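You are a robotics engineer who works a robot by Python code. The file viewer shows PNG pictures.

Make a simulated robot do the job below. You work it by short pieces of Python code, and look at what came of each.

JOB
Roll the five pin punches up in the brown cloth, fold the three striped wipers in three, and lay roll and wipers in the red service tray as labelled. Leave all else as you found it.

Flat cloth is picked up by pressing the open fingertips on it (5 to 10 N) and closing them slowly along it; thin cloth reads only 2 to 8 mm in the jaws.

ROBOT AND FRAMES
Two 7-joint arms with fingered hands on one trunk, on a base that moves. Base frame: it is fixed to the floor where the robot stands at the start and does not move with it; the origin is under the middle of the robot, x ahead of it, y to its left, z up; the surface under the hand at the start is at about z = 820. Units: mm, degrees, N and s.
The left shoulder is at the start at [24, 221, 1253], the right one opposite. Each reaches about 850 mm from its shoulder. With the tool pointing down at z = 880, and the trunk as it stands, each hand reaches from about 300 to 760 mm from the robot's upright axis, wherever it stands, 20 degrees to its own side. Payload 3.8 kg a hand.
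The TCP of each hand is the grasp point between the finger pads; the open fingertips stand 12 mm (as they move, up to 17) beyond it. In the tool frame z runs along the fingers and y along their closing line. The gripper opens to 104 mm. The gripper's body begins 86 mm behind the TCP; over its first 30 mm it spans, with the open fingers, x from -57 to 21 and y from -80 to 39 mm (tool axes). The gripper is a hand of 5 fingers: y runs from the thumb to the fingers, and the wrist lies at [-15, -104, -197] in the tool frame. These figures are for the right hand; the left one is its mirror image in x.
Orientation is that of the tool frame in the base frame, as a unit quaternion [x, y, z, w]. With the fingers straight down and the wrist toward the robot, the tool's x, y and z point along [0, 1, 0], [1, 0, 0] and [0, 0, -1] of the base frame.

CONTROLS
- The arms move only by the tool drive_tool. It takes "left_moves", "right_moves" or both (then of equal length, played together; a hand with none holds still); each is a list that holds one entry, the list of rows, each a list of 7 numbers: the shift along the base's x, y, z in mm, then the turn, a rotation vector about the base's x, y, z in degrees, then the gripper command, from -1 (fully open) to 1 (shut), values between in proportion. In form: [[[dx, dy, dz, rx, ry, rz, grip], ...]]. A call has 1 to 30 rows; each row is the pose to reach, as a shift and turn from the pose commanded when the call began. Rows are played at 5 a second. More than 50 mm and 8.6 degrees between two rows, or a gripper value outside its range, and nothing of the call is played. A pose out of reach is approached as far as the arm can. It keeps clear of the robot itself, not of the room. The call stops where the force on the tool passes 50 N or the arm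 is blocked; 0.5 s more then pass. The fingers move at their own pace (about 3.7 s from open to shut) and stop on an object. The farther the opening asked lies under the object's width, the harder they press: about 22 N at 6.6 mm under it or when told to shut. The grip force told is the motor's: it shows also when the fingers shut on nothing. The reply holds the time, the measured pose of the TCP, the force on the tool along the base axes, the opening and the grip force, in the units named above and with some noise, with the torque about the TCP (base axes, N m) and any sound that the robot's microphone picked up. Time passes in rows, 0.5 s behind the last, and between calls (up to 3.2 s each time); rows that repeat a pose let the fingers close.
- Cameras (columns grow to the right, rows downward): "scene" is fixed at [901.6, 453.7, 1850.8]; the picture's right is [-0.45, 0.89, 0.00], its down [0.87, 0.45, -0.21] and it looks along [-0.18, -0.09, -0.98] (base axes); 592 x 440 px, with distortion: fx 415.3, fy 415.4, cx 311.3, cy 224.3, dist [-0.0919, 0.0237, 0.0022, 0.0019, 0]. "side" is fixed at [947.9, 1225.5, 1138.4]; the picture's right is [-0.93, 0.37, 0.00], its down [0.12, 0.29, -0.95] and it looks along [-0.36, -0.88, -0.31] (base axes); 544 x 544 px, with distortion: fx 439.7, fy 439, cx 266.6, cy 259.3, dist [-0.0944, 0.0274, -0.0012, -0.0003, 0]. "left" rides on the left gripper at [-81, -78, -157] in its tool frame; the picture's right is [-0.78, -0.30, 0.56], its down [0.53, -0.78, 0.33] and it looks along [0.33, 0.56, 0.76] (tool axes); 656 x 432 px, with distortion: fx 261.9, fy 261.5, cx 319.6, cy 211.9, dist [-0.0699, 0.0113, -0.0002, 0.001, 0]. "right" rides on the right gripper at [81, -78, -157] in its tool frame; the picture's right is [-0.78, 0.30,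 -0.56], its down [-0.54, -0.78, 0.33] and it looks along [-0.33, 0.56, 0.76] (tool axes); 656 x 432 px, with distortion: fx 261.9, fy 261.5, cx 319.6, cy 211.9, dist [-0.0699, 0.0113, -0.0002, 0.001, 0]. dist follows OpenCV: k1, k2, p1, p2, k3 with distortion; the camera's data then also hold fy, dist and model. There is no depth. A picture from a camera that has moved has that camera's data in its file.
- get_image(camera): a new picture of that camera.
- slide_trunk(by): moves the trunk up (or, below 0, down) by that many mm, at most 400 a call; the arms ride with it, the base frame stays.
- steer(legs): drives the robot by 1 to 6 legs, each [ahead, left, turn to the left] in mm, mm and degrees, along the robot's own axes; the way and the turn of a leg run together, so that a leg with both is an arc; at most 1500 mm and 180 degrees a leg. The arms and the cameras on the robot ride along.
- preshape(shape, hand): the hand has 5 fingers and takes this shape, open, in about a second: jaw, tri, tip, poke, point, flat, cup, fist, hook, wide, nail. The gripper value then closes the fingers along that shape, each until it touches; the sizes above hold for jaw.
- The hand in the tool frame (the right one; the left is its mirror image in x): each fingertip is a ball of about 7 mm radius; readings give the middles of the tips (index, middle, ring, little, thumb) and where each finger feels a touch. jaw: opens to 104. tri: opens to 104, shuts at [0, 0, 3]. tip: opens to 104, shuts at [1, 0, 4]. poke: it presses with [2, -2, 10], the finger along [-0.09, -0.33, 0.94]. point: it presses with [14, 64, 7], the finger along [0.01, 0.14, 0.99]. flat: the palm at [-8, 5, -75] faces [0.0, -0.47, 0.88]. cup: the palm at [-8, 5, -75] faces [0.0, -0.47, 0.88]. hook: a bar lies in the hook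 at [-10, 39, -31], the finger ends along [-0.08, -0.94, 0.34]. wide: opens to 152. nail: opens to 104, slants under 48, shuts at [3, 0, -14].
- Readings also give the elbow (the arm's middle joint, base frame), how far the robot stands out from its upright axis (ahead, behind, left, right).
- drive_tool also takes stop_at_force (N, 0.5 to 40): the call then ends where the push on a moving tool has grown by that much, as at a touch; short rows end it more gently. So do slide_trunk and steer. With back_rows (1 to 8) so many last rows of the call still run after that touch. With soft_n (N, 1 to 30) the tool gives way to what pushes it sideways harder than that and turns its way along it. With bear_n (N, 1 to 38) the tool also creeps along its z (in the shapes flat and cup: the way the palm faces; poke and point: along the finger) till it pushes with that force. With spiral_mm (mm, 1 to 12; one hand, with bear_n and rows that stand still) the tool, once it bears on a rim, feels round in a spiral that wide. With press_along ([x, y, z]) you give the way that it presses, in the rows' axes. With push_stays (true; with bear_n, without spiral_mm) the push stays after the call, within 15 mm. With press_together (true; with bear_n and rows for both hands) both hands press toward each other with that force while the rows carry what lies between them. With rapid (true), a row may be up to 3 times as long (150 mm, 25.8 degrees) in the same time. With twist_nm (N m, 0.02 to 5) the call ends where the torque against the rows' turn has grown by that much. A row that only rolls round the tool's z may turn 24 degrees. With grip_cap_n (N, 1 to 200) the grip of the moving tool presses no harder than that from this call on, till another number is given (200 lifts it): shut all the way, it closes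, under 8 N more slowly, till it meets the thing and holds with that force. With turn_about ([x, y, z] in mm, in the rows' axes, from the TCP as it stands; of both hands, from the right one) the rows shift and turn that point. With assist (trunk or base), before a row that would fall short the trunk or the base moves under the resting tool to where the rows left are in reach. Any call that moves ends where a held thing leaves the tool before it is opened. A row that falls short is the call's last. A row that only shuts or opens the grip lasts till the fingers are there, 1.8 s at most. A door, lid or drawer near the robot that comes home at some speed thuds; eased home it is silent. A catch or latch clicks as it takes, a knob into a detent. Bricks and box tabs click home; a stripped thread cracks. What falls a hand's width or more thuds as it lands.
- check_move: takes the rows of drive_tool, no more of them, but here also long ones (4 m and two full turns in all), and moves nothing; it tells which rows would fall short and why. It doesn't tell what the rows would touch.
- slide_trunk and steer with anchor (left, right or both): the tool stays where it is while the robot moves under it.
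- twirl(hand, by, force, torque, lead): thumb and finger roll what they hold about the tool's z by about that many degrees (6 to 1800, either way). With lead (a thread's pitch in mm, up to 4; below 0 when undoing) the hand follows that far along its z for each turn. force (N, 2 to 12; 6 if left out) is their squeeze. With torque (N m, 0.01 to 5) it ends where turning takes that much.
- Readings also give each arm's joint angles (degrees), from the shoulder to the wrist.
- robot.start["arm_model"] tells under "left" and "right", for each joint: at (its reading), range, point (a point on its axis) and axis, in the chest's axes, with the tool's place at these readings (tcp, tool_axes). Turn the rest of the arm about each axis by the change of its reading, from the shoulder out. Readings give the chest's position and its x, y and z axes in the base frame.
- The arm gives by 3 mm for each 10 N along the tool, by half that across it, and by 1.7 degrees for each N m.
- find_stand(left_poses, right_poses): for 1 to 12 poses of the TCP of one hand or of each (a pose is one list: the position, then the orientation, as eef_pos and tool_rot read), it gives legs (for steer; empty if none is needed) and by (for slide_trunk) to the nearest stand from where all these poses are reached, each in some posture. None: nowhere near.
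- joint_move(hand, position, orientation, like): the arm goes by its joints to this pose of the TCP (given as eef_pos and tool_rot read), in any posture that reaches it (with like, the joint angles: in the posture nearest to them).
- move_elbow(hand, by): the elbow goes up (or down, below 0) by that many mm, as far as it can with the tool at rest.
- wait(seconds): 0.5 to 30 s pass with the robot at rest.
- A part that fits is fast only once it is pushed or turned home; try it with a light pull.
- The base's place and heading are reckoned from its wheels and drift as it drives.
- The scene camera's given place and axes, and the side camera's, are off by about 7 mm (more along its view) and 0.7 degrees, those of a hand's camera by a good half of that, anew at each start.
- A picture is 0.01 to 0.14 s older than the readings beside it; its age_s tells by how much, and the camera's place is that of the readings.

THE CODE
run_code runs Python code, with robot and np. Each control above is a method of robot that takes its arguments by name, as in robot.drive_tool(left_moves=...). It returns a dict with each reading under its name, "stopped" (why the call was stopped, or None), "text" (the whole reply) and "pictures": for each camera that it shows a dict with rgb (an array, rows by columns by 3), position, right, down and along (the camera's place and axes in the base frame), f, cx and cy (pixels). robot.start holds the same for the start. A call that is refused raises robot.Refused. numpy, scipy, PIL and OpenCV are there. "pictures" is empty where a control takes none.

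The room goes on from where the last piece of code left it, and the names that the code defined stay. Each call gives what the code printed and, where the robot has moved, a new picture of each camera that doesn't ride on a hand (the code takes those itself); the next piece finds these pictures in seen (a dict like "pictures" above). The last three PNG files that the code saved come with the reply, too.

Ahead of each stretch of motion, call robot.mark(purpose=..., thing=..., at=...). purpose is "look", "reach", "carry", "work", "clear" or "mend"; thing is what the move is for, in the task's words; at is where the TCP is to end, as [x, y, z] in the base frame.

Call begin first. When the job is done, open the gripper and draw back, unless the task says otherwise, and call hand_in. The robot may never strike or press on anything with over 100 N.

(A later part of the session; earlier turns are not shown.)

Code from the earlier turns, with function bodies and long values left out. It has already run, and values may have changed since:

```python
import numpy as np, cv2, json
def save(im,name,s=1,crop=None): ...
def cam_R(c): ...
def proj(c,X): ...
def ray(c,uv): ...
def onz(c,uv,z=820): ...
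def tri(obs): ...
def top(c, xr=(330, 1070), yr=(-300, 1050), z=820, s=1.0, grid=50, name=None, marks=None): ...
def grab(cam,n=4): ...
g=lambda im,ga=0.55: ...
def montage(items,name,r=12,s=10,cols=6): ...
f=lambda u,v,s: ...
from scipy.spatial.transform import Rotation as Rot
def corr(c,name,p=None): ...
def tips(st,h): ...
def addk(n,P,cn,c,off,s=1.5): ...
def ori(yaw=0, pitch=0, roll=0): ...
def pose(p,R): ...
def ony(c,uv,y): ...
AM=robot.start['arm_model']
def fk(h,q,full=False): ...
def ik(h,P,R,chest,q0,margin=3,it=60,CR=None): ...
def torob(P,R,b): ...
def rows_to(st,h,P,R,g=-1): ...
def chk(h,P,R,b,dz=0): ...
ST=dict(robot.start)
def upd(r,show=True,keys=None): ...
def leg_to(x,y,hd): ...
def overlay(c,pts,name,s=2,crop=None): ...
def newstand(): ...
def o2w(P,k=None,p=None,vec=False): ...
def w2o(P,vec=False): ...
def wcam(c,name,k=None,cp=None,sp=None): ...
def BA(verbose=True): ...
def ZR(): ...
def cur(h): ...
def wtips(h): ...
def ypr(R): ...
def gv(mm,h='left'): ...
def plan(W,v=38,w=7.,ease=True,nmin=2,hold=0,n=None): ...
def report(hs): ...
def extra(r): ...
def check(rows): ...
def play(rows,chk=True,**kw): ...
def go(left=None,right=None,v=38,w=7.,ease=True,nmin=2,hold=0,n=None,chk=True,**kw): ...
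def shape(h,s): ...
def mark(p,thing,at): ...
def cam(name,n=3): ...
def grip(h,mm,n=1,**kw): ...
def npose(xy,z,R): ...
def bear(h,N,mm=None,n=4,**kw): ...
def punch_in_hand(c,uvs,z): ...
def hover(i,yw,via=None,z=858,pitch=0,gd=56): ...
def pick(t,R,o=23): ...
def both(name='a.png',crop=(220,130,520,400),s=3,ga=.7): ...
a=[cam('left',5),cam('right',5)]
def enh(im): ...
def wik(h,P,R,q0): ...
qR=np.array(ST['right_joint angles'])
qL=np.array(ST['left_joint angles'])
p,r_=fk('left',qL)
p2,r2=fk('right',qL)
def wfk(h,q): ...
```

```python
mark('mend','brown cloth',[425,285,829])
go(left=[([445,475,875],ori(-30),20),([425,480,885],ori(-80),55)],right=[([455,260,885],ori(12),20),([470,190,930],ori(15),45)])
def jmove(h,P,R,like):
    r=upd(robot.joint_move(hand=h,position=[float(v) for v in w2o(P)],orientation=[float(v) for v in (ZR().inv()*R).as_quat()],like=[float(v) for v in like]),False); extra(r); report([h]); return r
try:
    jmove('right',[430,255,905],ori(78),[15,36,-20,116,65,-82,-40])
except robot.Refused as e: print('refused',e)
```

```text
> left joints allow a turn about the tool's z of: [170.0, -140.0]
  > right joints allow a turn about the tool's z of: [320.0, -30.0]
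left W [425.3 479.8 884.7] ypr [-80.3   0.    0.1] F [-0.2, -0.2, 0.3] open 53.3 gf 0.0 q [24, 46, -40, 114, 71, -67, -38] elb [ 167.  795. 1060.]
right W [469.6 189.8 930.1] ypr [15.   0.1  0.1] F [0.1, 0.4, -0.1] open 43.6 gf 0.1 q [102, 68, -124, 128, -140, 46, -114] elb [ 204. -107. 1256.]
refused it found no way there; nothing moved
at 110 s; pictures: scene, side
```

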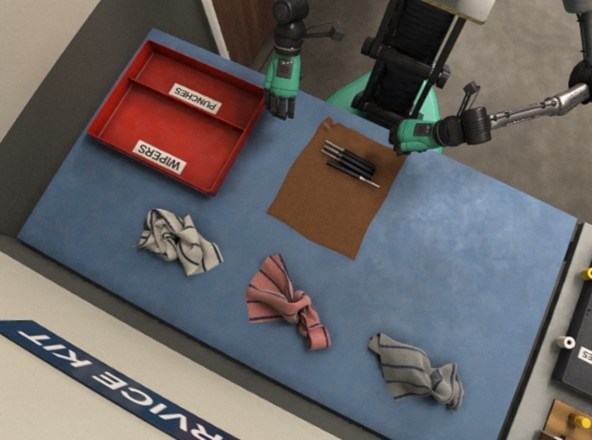

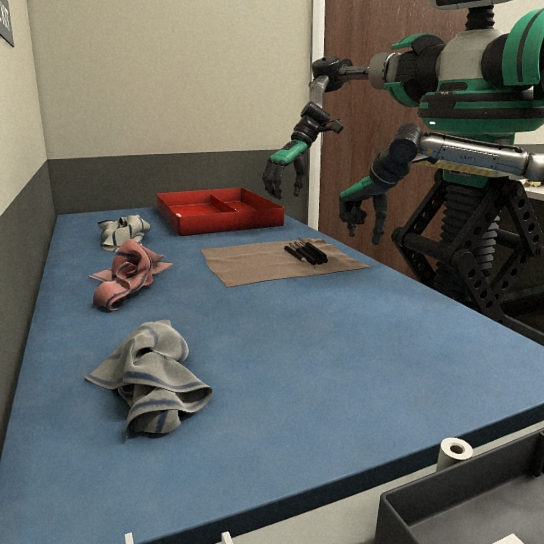

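```python
from scipy.optimize import minimize
qs=np.array(ST['right_joint angles']); qe,e,_=wik('right',[430,250,905],ori(78),[15,36,-20,116,65,-82,-40]); print(qe,e)
def segdev(qa,qb,n=7):
    Pa=wfk('right',qa)[0];Pb=wfk('right',qb)[0]; out=[]
    for t in np.linspace(0,1,n):
        P,R,pts=wfk('right',qa+(qb-qa)*t); u=np.clip((P-Pa)@(Pb-Pa)/max((Pb-Pa)@(Pb-Pa),1),0,1)
        out.append((P,np.linalg.norm(P-(Pa+u*(Pb-Pa))),pts))
    return out
def cost(qm):
    o=segdev(qs,qm,5)+segdev(qm,qe,5); P=np.array([x[0] for x in o])
    return np.linalg.norm(np.diff(P,axis=0),axis=1).sum()+5*np.maximum(0,905-P[:,2]).sum()+3*np.maximum(0,P[:,1]-290).sum()+0.6*(np.abs(qm-qs).max()+np.abs(qe-qm).max())+0.3*np.linalg.norm(qm-(qs+qe)/2)+5*sum(max(0,x[1]-150) for x in o)
rg=np.array(AM['right']['range'])
best=None
for s0 in ([60,50,-70,120,-60,0,-120],[100,60,-120,120,-100,0,-100],[20,40,-30,120,30,-10,-20]):
    m=minimize(cost,s0,method='Powell',bounds=list(zip(rg[:,0]+5,rg[:,1]-5)),options=dict(maxfev=1500,xtol=.5,ftol=.002)); print(m.fun,m.x)
    if best is None or m.fun<best.fun: best=m
qm=best.x
for x in segdev(qs,qm)+segdev(qm,qe): print(x[0],round(x[1]),x[2][3],x[2][5])
```

```text
[ 13.5  36.8 -20.1 115.1  66.6 -81.5 -44.1] 0.3694536148953609
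715.2412507702339 [ 24.8  81.5 -56.7 114.1 -42.5  29.  -15.8]
697.9609353210263 [ 112.5   92.7 -138.9  125.8  -27.    26.8   -2.4]
631.7207945344232 [ -1.8 104.5 -37.4 137.   72.2  12.1  68.4]
[469.2 189.7 930.6] 0 [ 199.7 -102.  1256.4] [ 371.9  147.4 1127.5]
[384.  265.9 931.9] 72 [ 171.1 -113.2 1227.4] [ 355.   133.3 1109.7]
[367.4 296.8 976.4] 77 [ 137.  -122.2 1216.5] [ 336.5  110.7 1096.5]
[382.1 279.5 999.2] 57 [ 105.9 -128.6 1223.7] [ 316.8   85.2 1088.7]
[385.4 248.6 997.7] 27 [  85.4 -131.8 1245.7] [ 298.3   63.  1086.9]
[377.6 229.8 996.3] 7 [  81.2 -131.1 1275.9] [ 284.1   49.2 1089.5]
[377.1 223.2 997.2] 0 [  95.6 -126.2 1306.1] [ 275.8   47.9 1092.4]
[377.1 223.2 997.2] 0 [  95.6 -126.2 1306.1] [ 275.8   47.9 1092.4]
[394.9 225.1 964.9] 7 [  92.1 -131.4 1251.1] [ 301.5   62.2 1086.4]
[411.1 225.3 939. ] 14 [  93.6 -125.9 1196.2] [ 327.4   77.3 1084.3]
[423.7 226.  920.1] 20 [ 100.  -109.7 1143.7] [ 352.8   93.  1085.5]
[431.1 229.2 908.3] 20 [ 110.6  -83.7 1095.8] [ 377.4  109.2 1089.3]
[433.  236.8 903.4] 14 [ 124.7  -48.6 1054.6] [ 400.8  126.2 1095.1]
[429.9 250.  905.2] 0 [ 141.1   -5.9 1021.8] [ 422.7  144.6 1102.3]
at 110 s; pictures: none, as the robot has not moved
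```

```python
Pm,Rm,_=wfk('right',qm)
try:
    jmove('right',Pm,Rm,qm)
    jmove('right',[430,250,905],ori(78),qe)
except robot.Refused as e: print('refused',e)
```

```text
right W [377.5 222.8 996.9] ypr [-6.1 -6.5 58.6] F [0.0, 0.1, 0.0] open 43.9 gf 0.0 q [0, 104, -39, 137, 69, 12, 72] elb [  98. -133. 1304.]
right W [430.6 249.9 904.9] ypr [78.   0.  -0.1] F [0.2, 0.3, 0.2] open 43.9 gf 0.1 q [13, 36, -20, 115, 66, -82, -44] elb [ 144.  -10. 1021.]
at 117 s; pictures: scene, side
```

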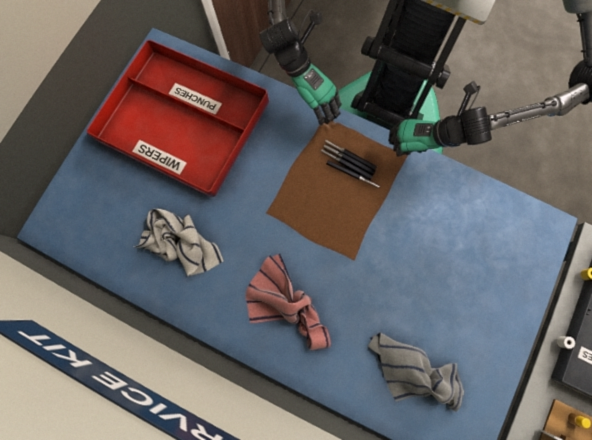

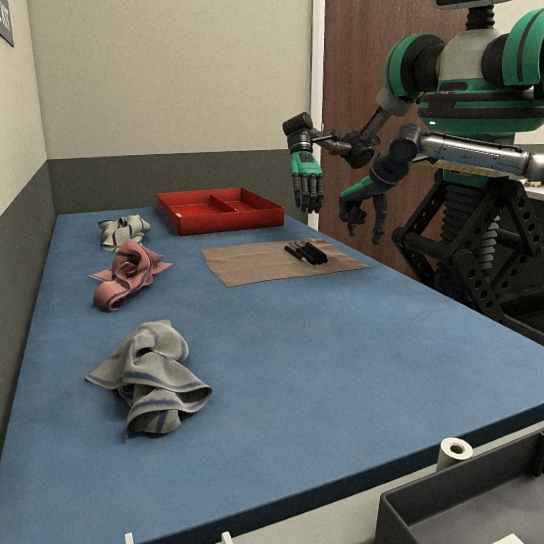

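```python
mark('reach','brown cloth',[422,464,829])
RL,RR=ori(-85,1.5),ori(82,1.5)
PLh=np.array([422,464,0.]);PRh=np.array([422,296,0.])
go(left=[(PLh+[0,2,860],RL,50),(PLh+[0,0,832],RL,50)],right=[(PRh+[1,-5,862],RR,47),(PRh+[0,0,833],RR,47)],v=22)
go(left=[(PLh+[0,0,830],RL,50)],right=[(PRh+[0,0,830.5],RR,47)],n=1,hold=4,bear_n=7,chk=False)
print(wtips('left')[[0,4]],wtips('right')[[0,1,4]])
a=both()
```

```text
> left joints allow a turn about the tool's z of: [160.0, -140.0]
  > right joints allow a turn about the tool's z of: [90.0, -160.0]
left W [421.2 464.  831.8] ypr [-84.9   1.5  -0.3] F [0.2, 0.0, 0.5] open 50.0 gf 0.0 q [22, 42, -43, 106, 72, -63, -48] elb [ 166.  777. 1043.]
right W [421.5 296.1 832.7] ypr [81.9  1.3  0.1] F [0.2, 0.3, 0.3] open 45.7 gf 0.1 q [12, 31, -28, 107, 61, -74, -51] elb [ 139.   17. 1002.]
  > left_mean force: [-0.89, 0.6, 6.72]
  > left_touch: [-, -, -, -, [-3.8, -36.6, 11.6]]
  > right_mean force: [0.2, 0.0, 8.53]
  > left joints allow a turn about the tool's z of: [160.0, -140.0]
  > right joints allow a turn about the tool's z of: [90.0, -160.0]
left W [422.1 463.8 827.6] ypr [-84.9   1.    0.3] F [-1.2, 0.3, 7.3] open 50.8 gf 0.1 q [22, 42, -44, 106, 70, -63, -48] elb [ 166.  776. 1042.]
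right W [422.3 296.3 831.7] ypr [81.8  1.7 -0.2] F [-0.1, -0.1, 6.4] open 47.2 gf 0.0 q [12, 31, -28, 106, 62, -73, -52] elb [ 139.   17. 1002.]
[[425.  430.5 824. ]
 [419.6 496.7 823.3]] [[420.7 326.3 828.2]
 [437.1 324.7 828.3]
 [417.7 264.4 828. ]]
at 120 s; pictures: scene, side, a.png
```

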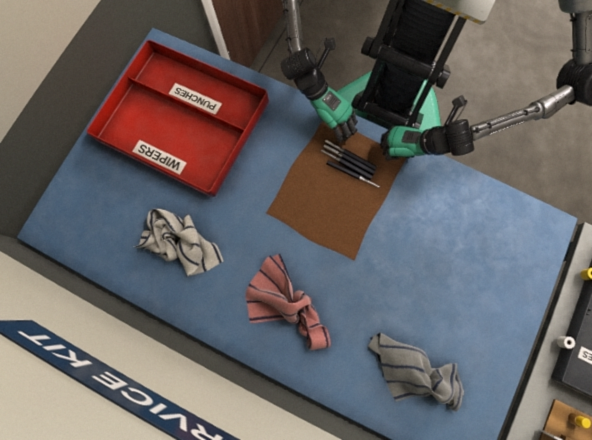

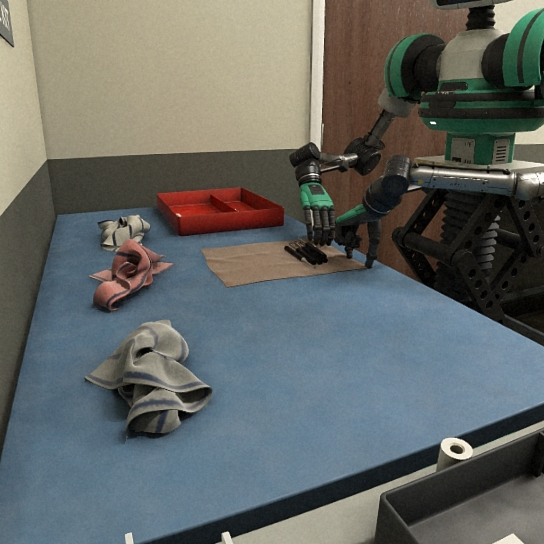

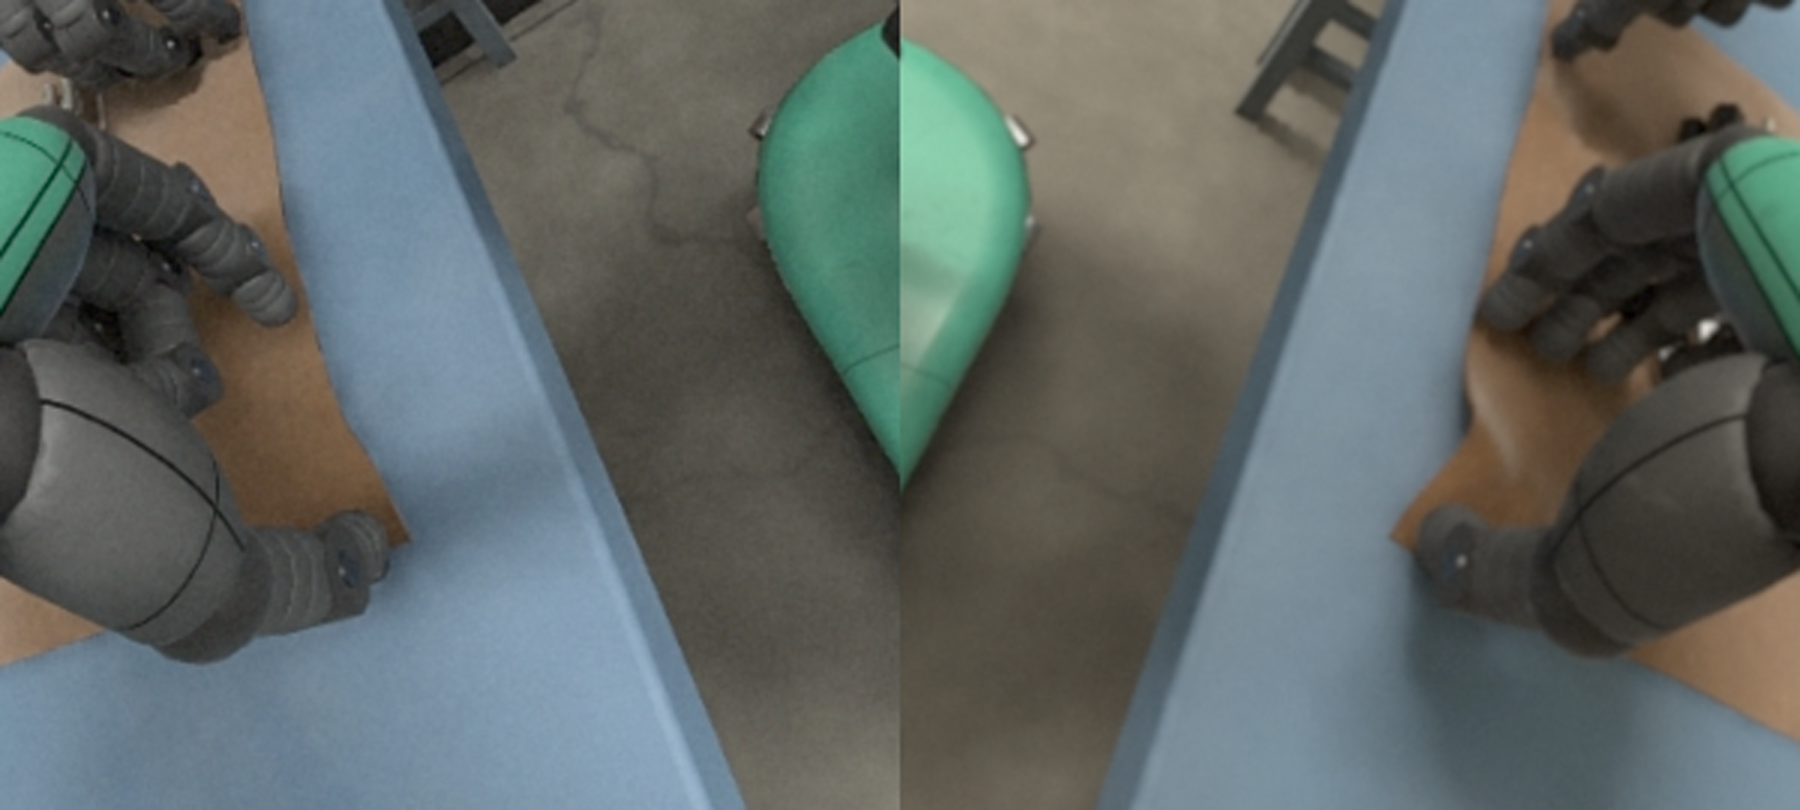

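```python
mark('work','brown cloth',[424,444,828])
(Pl,Rl),(Pr,Rr)=cur('left'),cur('right')
go(left=[(Pl+Rl.apply([0,19,0])*[1,1,0],Rl,0)],right=[(Pr+Rr.apply([0,19,0])*[1,1,0],Rr,0)],n=11,ease=False,hold=3,bear_n=7,chk=False)
print(ST['left_fingertips'],ST['right_fingertips'])
a=both()
save(g(cam('side')['rgb'],.7),'c.png',10,crop=(270,200,390,290))
```

```text
> left_mean force: [-0.36, 1.21, 7.59]
  > right_mean force: [0.52, -1.42, 8.23]
  > left joints allow a turn about the tool's z of: [160.0, -130.0]
  > right joints allow a turn about the tool's z of: [90.0, -160.0]
left W [424.2 444.1 825. ] ypr [-84.9   1.5   0.4] F [-0.9, 0.9, 8.3] open 7.2 gf 21.9 q [23, 39, -45, 104, 68, -63, -47] elb [ 173.  763. 1035.]
right W [424.6 315.1 829.9] ypr [81.9  2.3 -0.2] F [0.3, -0.7, 7.2] open 3.2 gf 21.7 q [13, 28, -30, 105, 60, -73, -51] elb [144.  28. 998.]
[[-1.6, 4.3, 0.9], [8.0, -2.0, -59.2], [25.4, -5.0, -65.4], [36.7, -6.2, -70.2], [4.2, -1.9, -0.2]] [[5.2, 7.3, 2.7], [-10.4, 7.7, 3.2], [-27.5, 4.3, -0.1], [-42.4, 6.3, -11.7], [1.3, -4.5, 0.6]]
at 124 s; pictures: scene, side, a.png, c.png
```

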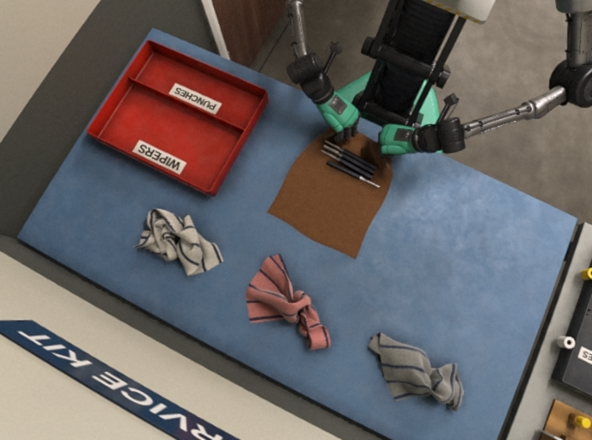

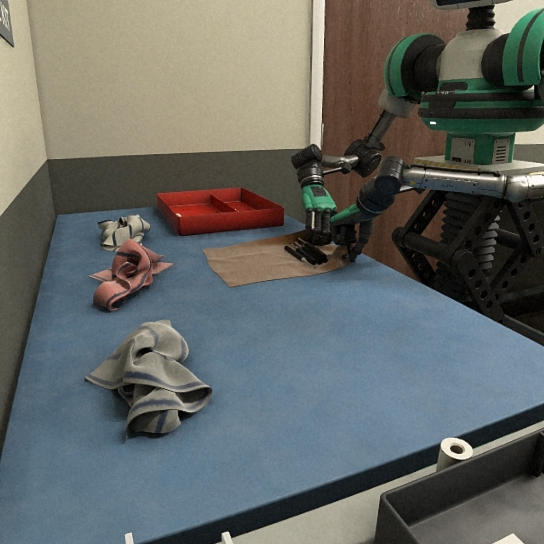

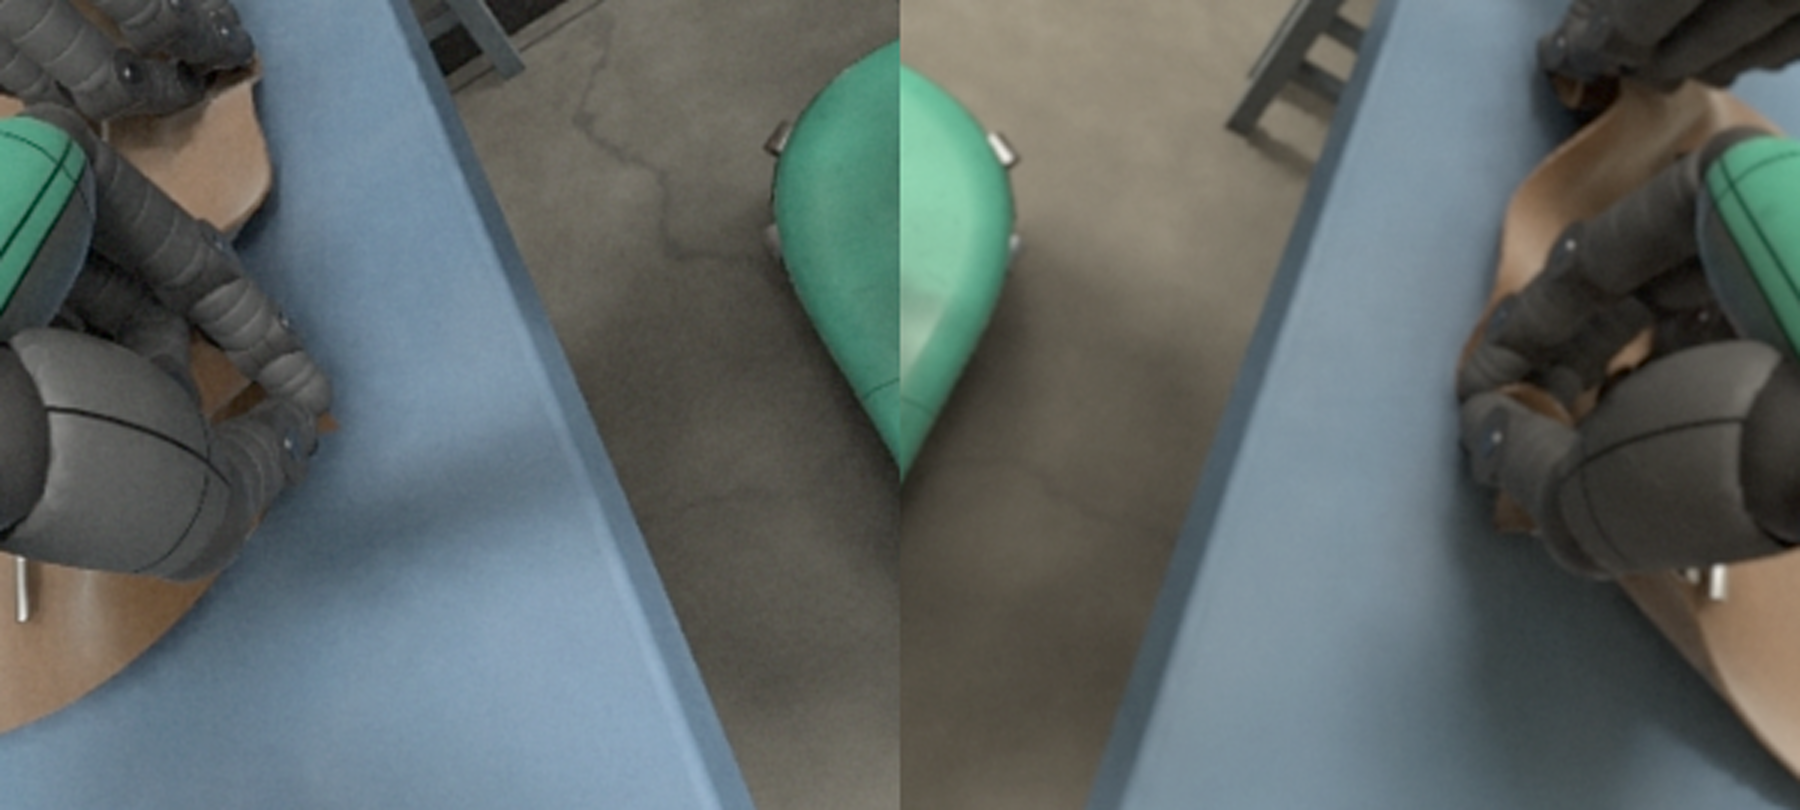

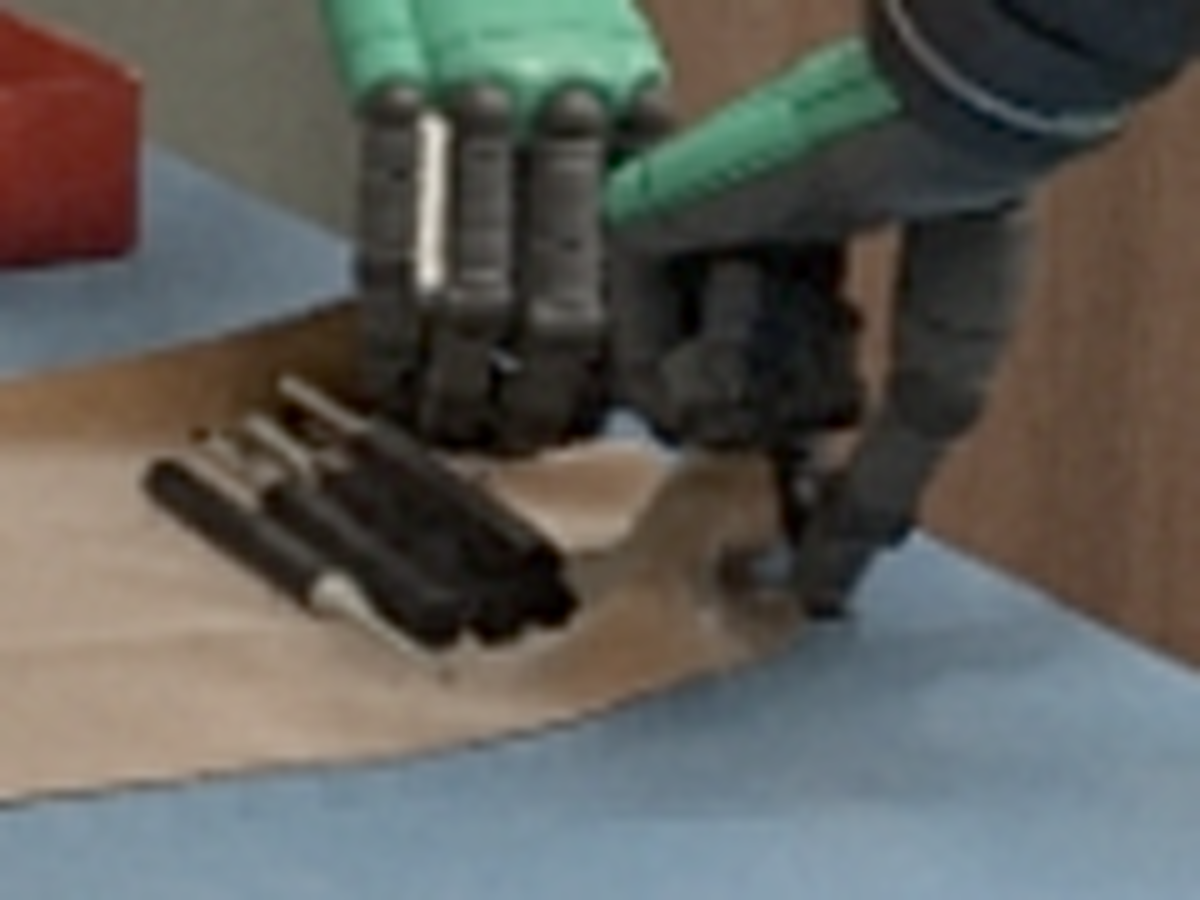

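```python
(Pl,Rl),(Pr,Rr)=cur('left'),cur('right')
go(left=[(Pl+[2,10,26],Rl,0)],right=[(Pr+[3,0,14],Rr,0)],v=8,chk=False)
print(ST['left_fingertips'],ST['right_fingertips'])
a=both(crop=(150,60,520,420),s=2.5)
save(g(cam('side')['rgb'],.7),'c.png',10,crop=(270,200,390,290))
top(cam('scene'),xr=(360,760),yr=(200,560),z=822,s=2.5,grid=20,name='b.png')
```

```text
> left joints allow a turn about the tool's z of: [160.0, -150.0]
  > right joints allow a turn about the tool's z of: [90.0, -160.0]
  > stopped in row 5 (left hand): the held thing left the tool; the commanded pose is now the measured one
STOPPED stopped in row 5 (left hand): the held thing left the tool; the commanded pose is now the measured one
left W [426.2 454.9 847.9] ypr [-84.9   1.3   0.2] F [-0.1, -0.2, -0.2] open 2.9 gf 0.0 q [24, 41, -43, 107, 71, -65, -46] elb [ 174.  774. 1043.]
right W [427.7 314.4 840.6] ypr [81.9  2.   0. ] F [0.4, 0.2, -0.2] open 0.4 gf 22.2 q [14, 29, -30, 106, 60, -74, -50] elb [ 149.   28. 1000.]
[[-1.8, 7.1, 3.0], [8.8, -3.2, -49.5], [25.1, -6.5, -58.0], [35.7, -8.5, -63.7], [1.9, -4.9, 2.4]] [[7.8, 7.9, 4.0], [-11.1, 4.7, 3.5], [-28.5, 0.5, -0.1], [-43.1, 3.2, -12.4], [0.9, -0.9, 0.8]]
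at 126 s; pictures: scene, side, a.png, c.png, b.png
```

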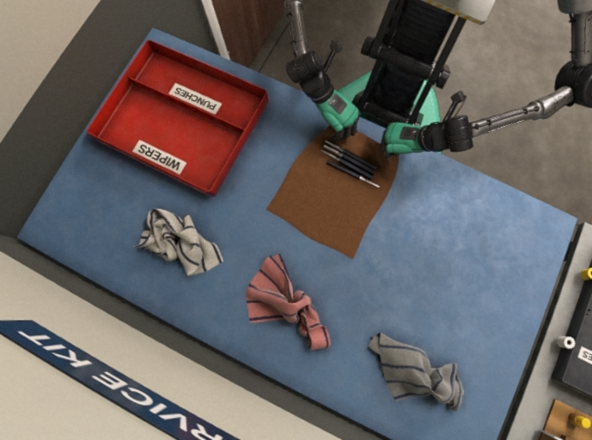

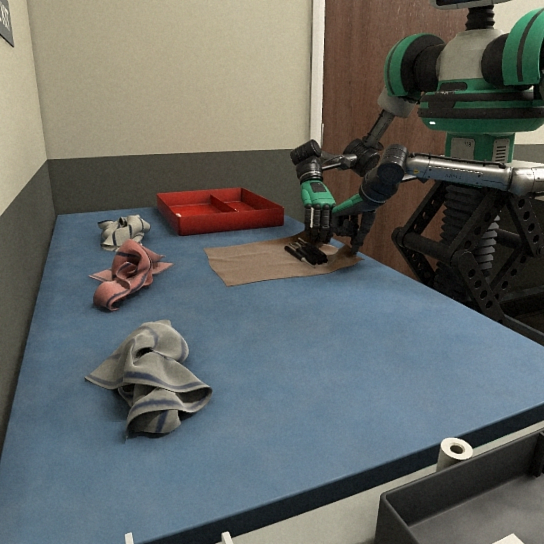

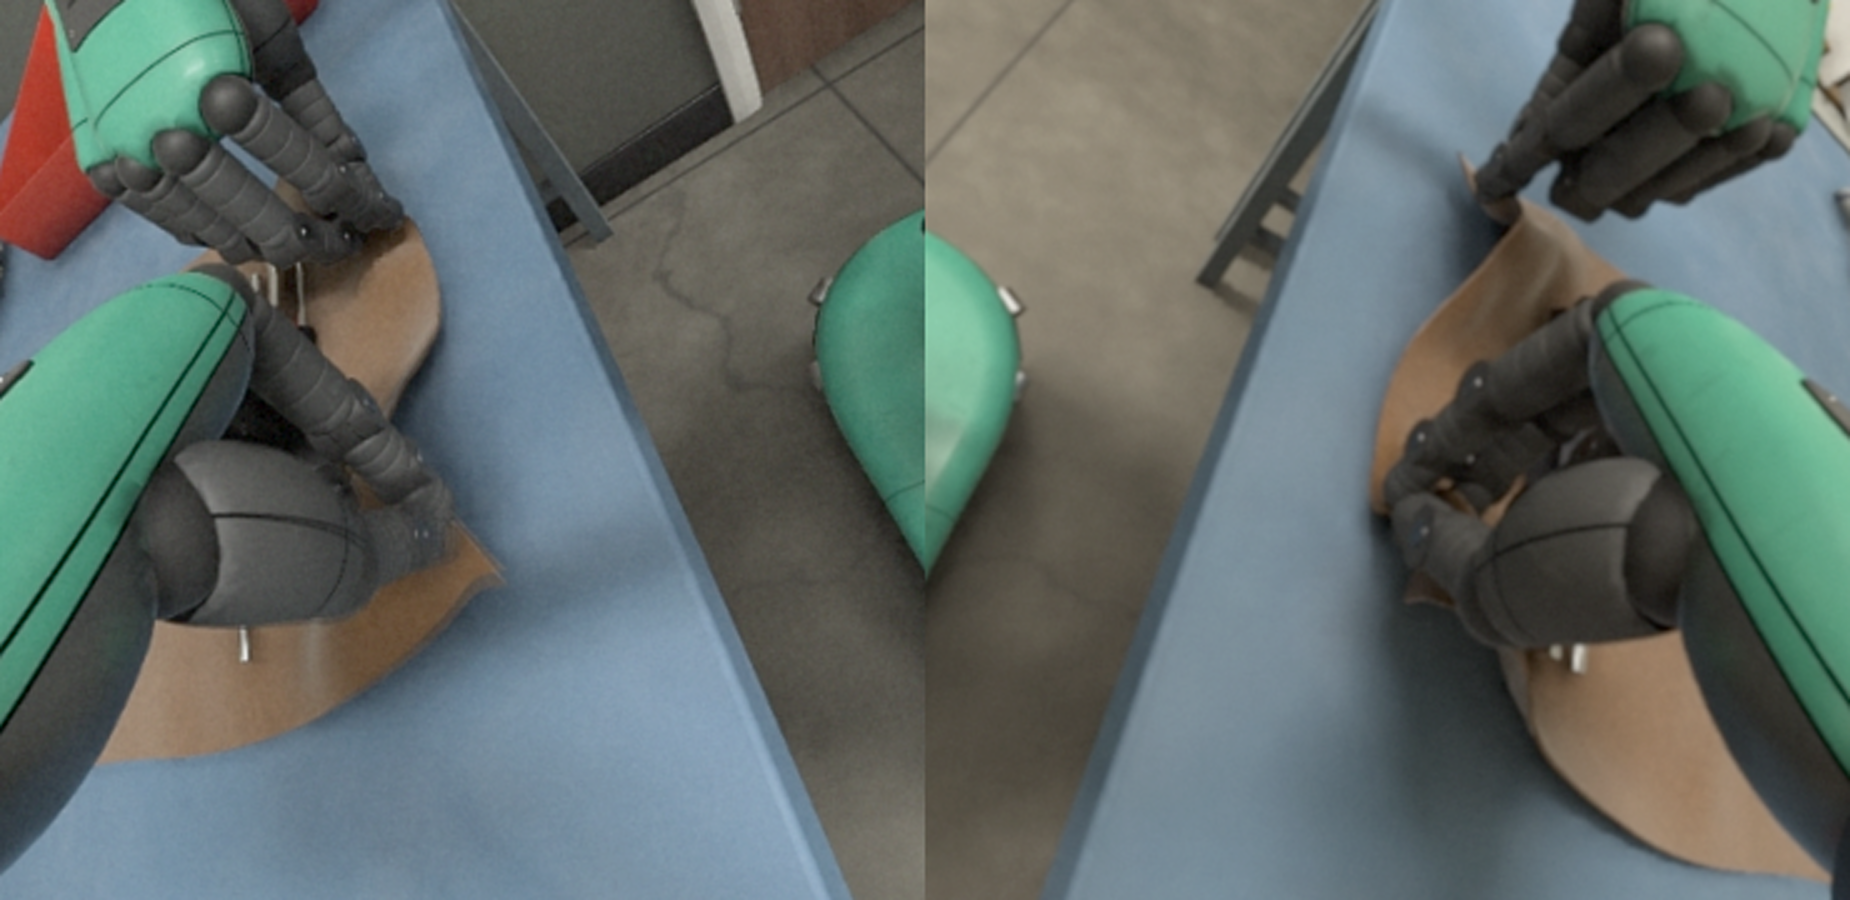

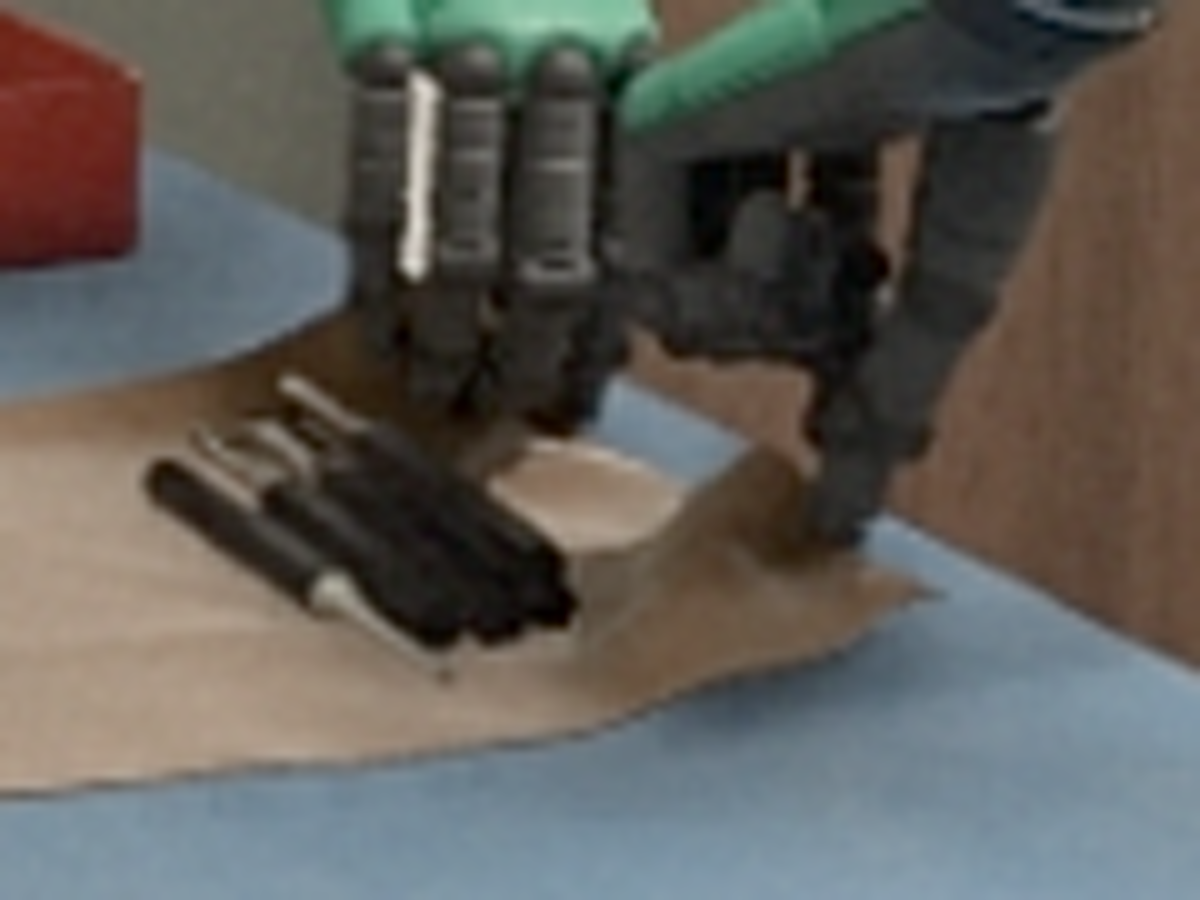

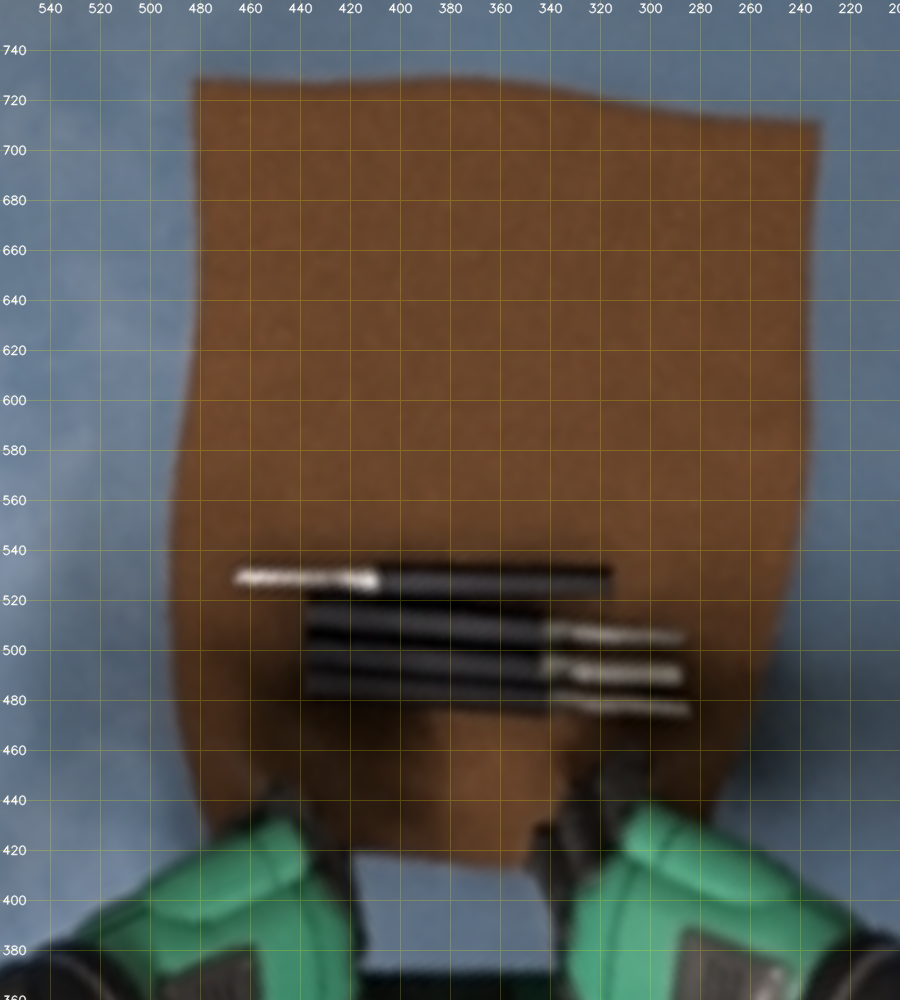

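```python
mark('mend','brown cloth',[430,440,835])
Pl,Rl=cur('left')
go(left=[(Pl+[0,12,40],Rl,20)],v=20)
shape('left','jaw')
a=both(crop=(150,60,520,420),s=2.5)
cs_=cam('side'); save(g(cs_['rgb'],.7),'c.png',10,crop=(270,200,390,290))
top(a[0],xr=(360,560),yr=(300,540),z=822,s=4,grid=20,name='b.png')
```

```text
> left joints allow a turn about the tool's z of: [160.0, -150.0]
left W [426.4 466.5 887.6] ypr [-84.8   1.3   0. ] F [-0.2, 0.3, 0.1] open 20.2 gf 0.1 q [26, 44, -40, 112, 74, -69, -43] elb [ 176.  787. 1056.]
left jaw [[-5.5, 57.7, 3.0], [10.8, 55.8, 4.2], [28.2, 51.4, 1.6], [42.8, 50.0, -14.9], [-0.9, -59.0, 0.8]]
at 129 s; pictures: scene, side, a.png, c.png, b.png
```

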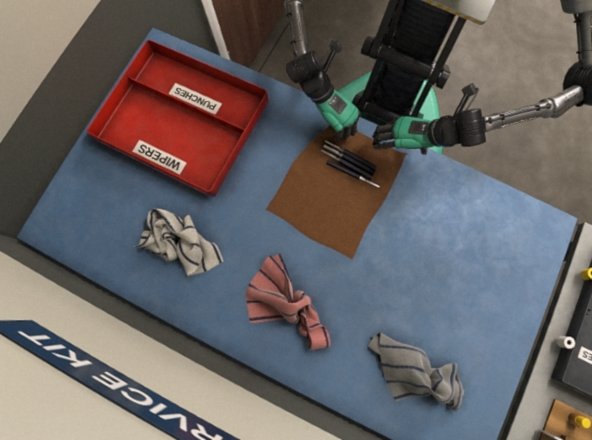

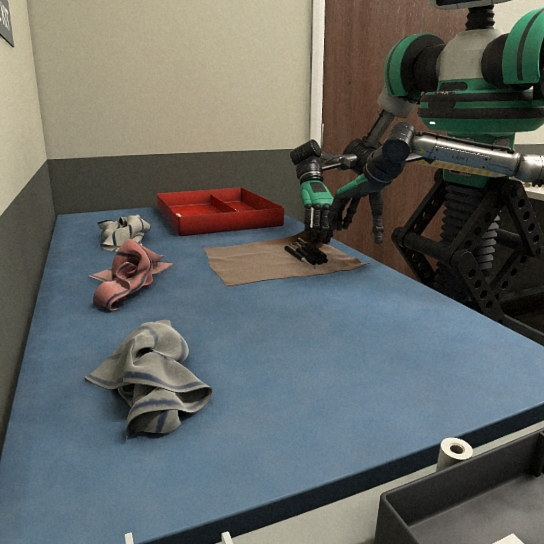

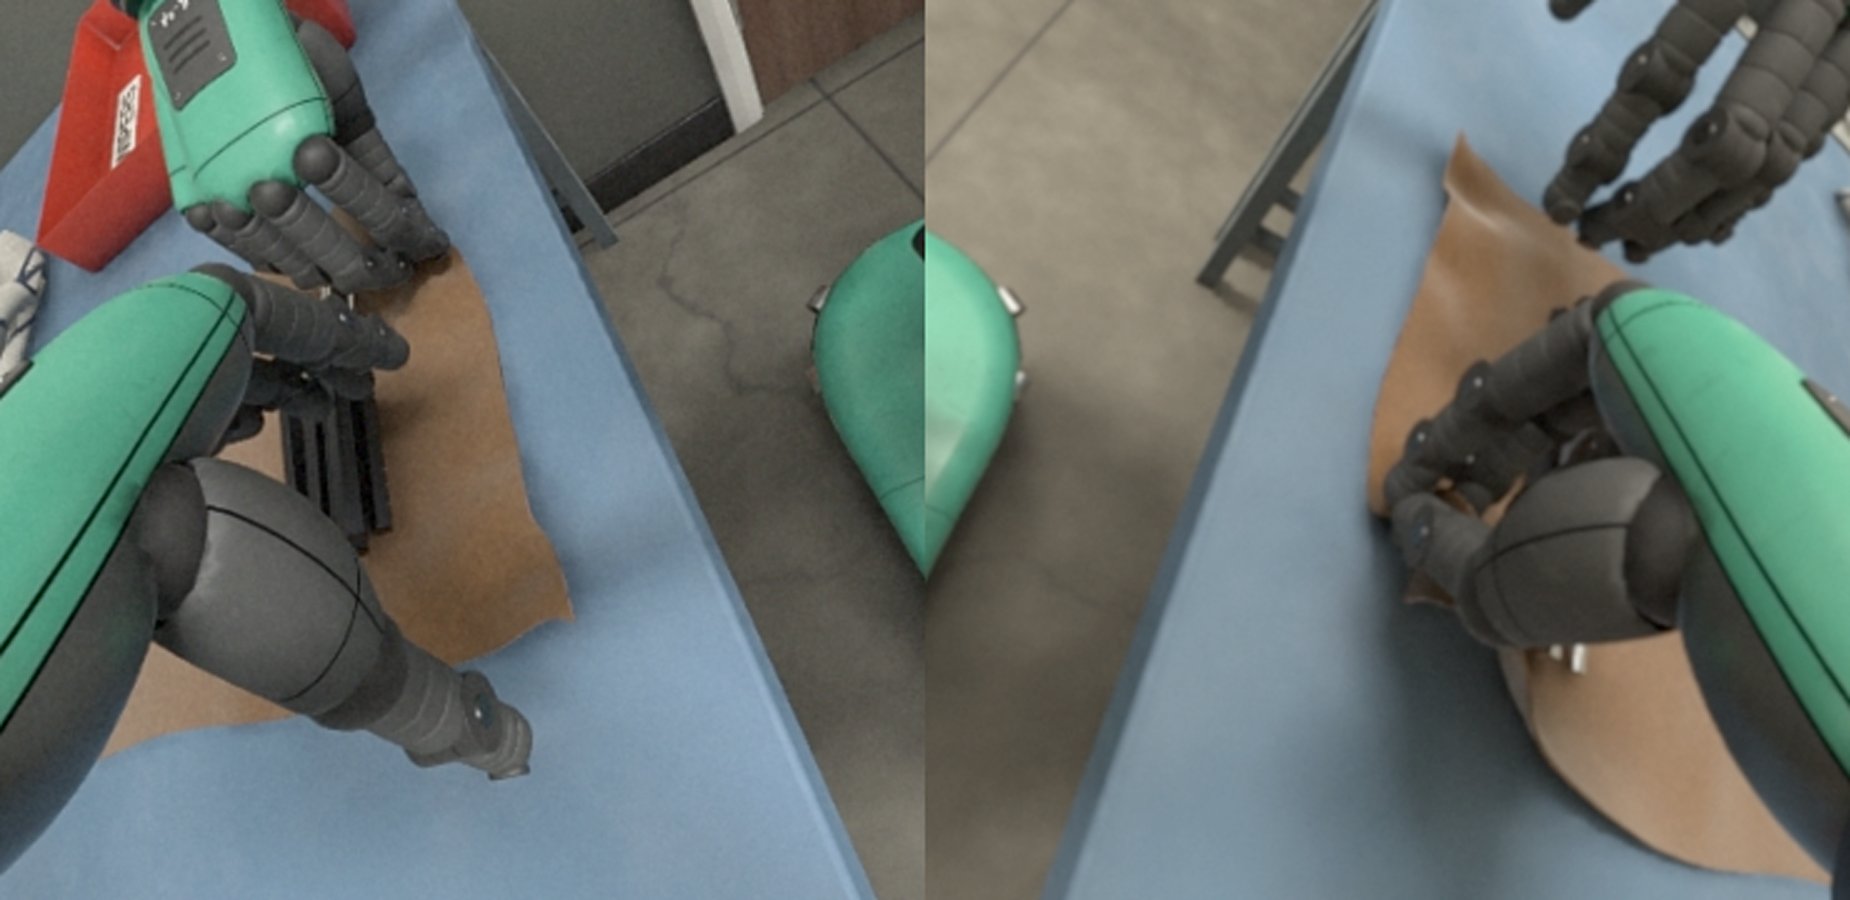

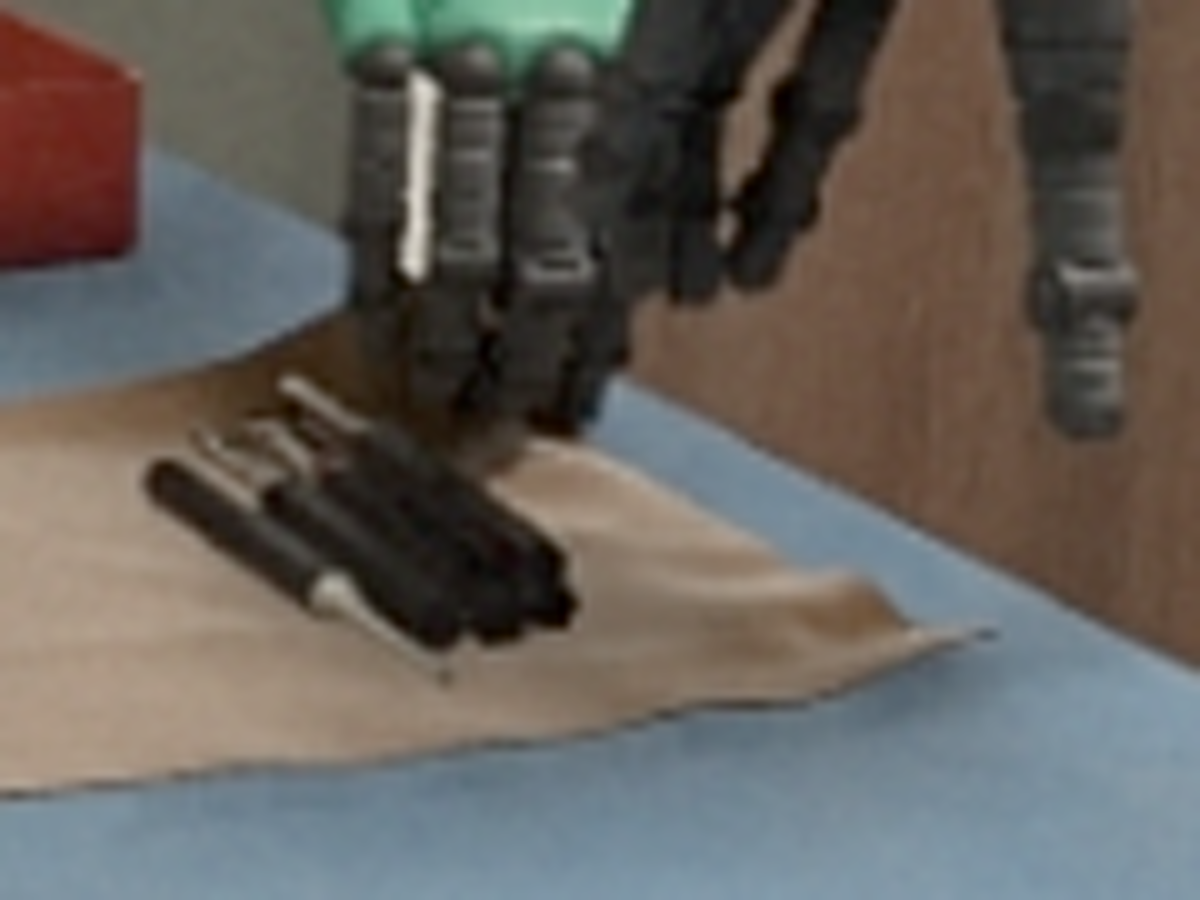

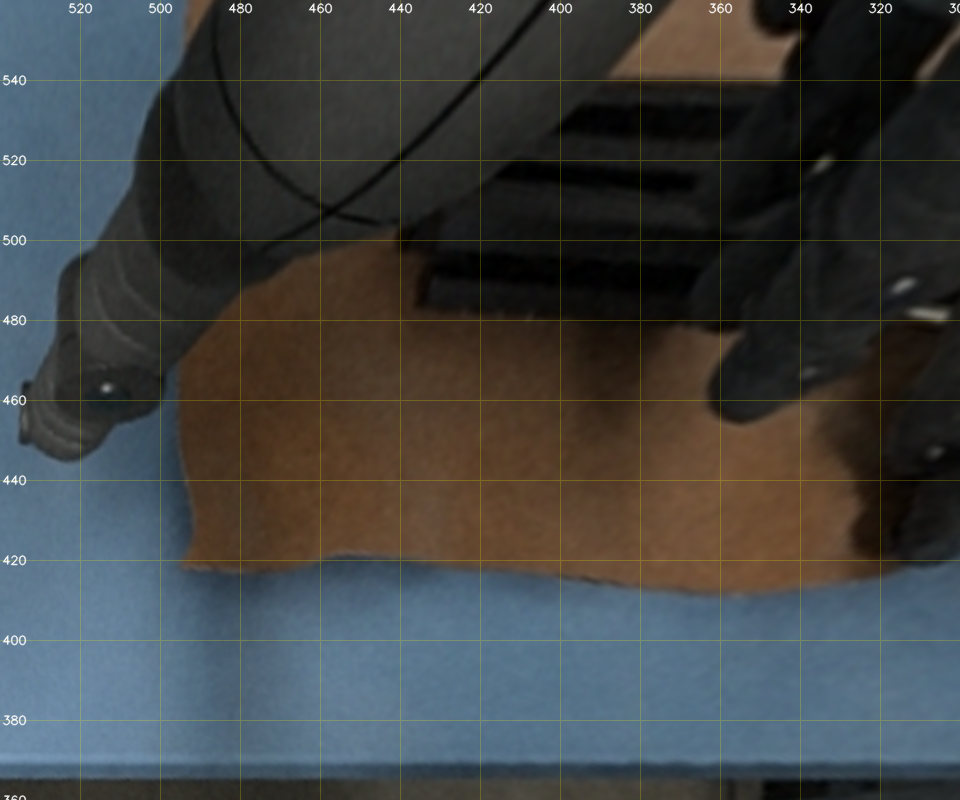

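```python
def pinch(hs,N=7,shift=0.4,rate=4.4):
    """hs: {hand:(xy,R,opening,ztcp)}: already just above; press and close"""
    W={h:[([*xy,z],R,o)] for h,(xy,R,o,z) in hs.items()}
    go(**W,n=1,hold=4,bear_n=N,chk=False,grip_cap_n=200)
    for h in hs: print(wtips(h)[[0,1,4]].tolist() if 0 else wtips(h)[[0,1,4]].ravel())
    W={}
    for h,(xy,R,o,z) in hs.items():
        P,Rc=cur(h); sh=shift[h] if isinstance(shift,dict) else shift
        W[h]=[(P+Rc.apply([0,sh*o,0])*[1,1,0],Rc,0)]
    go(**W,n=int(np.ceil(max(v[2] for v in hs.values())/rate)),ease=False,hold=3,bear_n=N,chk=False)
    for h in hs: print(h,ST[h+'_fingertips'])
RL=ori(-84,1.5); xy=np.array([430,454])
go(left=[([*xy,862],RL,54),([*xy,833],RL,52)],n=9)
pinch({'left':(xy,RL,52,829.5)},shift=0.3)
a=both(crop=(150,60,520,420),s=2.5)
cs_=cam('side'); save(g(cs_['rgb'],.7),'c.png',10,crop=(270,200,390,290))
```

```text
> left joints allow a turn about the tool's z of: [160.0, -140.0]
left W [430.4 454.7 833.5] ypr [-83.8   1.7   0.2] F [-0.1, 0.0, 0.0] open 51.8 gf 0.1 q [24, 40, -44, 105, 70, -63, -47] elb [ 172.  770. 1039.]
  > left_mean force: [-0.59, 0.38, 7.89]
  > right_mean force: [0.4, 0.03, -0.19]
  > left joints allow a turn about the tool's z of: [160.0, -140.0]
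left W [429.  453.5 827.9] ypr [-83.8   0.9   0.1] F [-0.5, 0.6, 7.5] open 52.6 gf 0.0 q [24, 40, -44, 104, 69, -63, -47] elb [ 173.  767. 1038.]
[426.9 420.3 824.3 444.  422.1 824.4 426.1 488.4 824.6]
  > left_mean force: [0.11, 1.34, 7.13]
  > right_mean force: [0.34, 0.17, -0.13]
  > left joints allow a turn about the tool's z of: [160.0, -130.0]
left W [431.9 438.1 826.7] ypr [-83.8   1.5   0.1] F [1.2, 1.2, 6.8] open 10.4 gf 21.6 q [24, 37, -45, 103, 68, -63, -46] elb [ 178.  757. 1033.]
left [[-6.6, 12.8, 2.9], [10.0, 9.6, 1.8], [26.4, 8.3, 0.3], [42.0, 9.9, -12.9], [-1.1, -0.9, -0.9]]
at 135 s; pictures: scene, side, a.png, c.png
```

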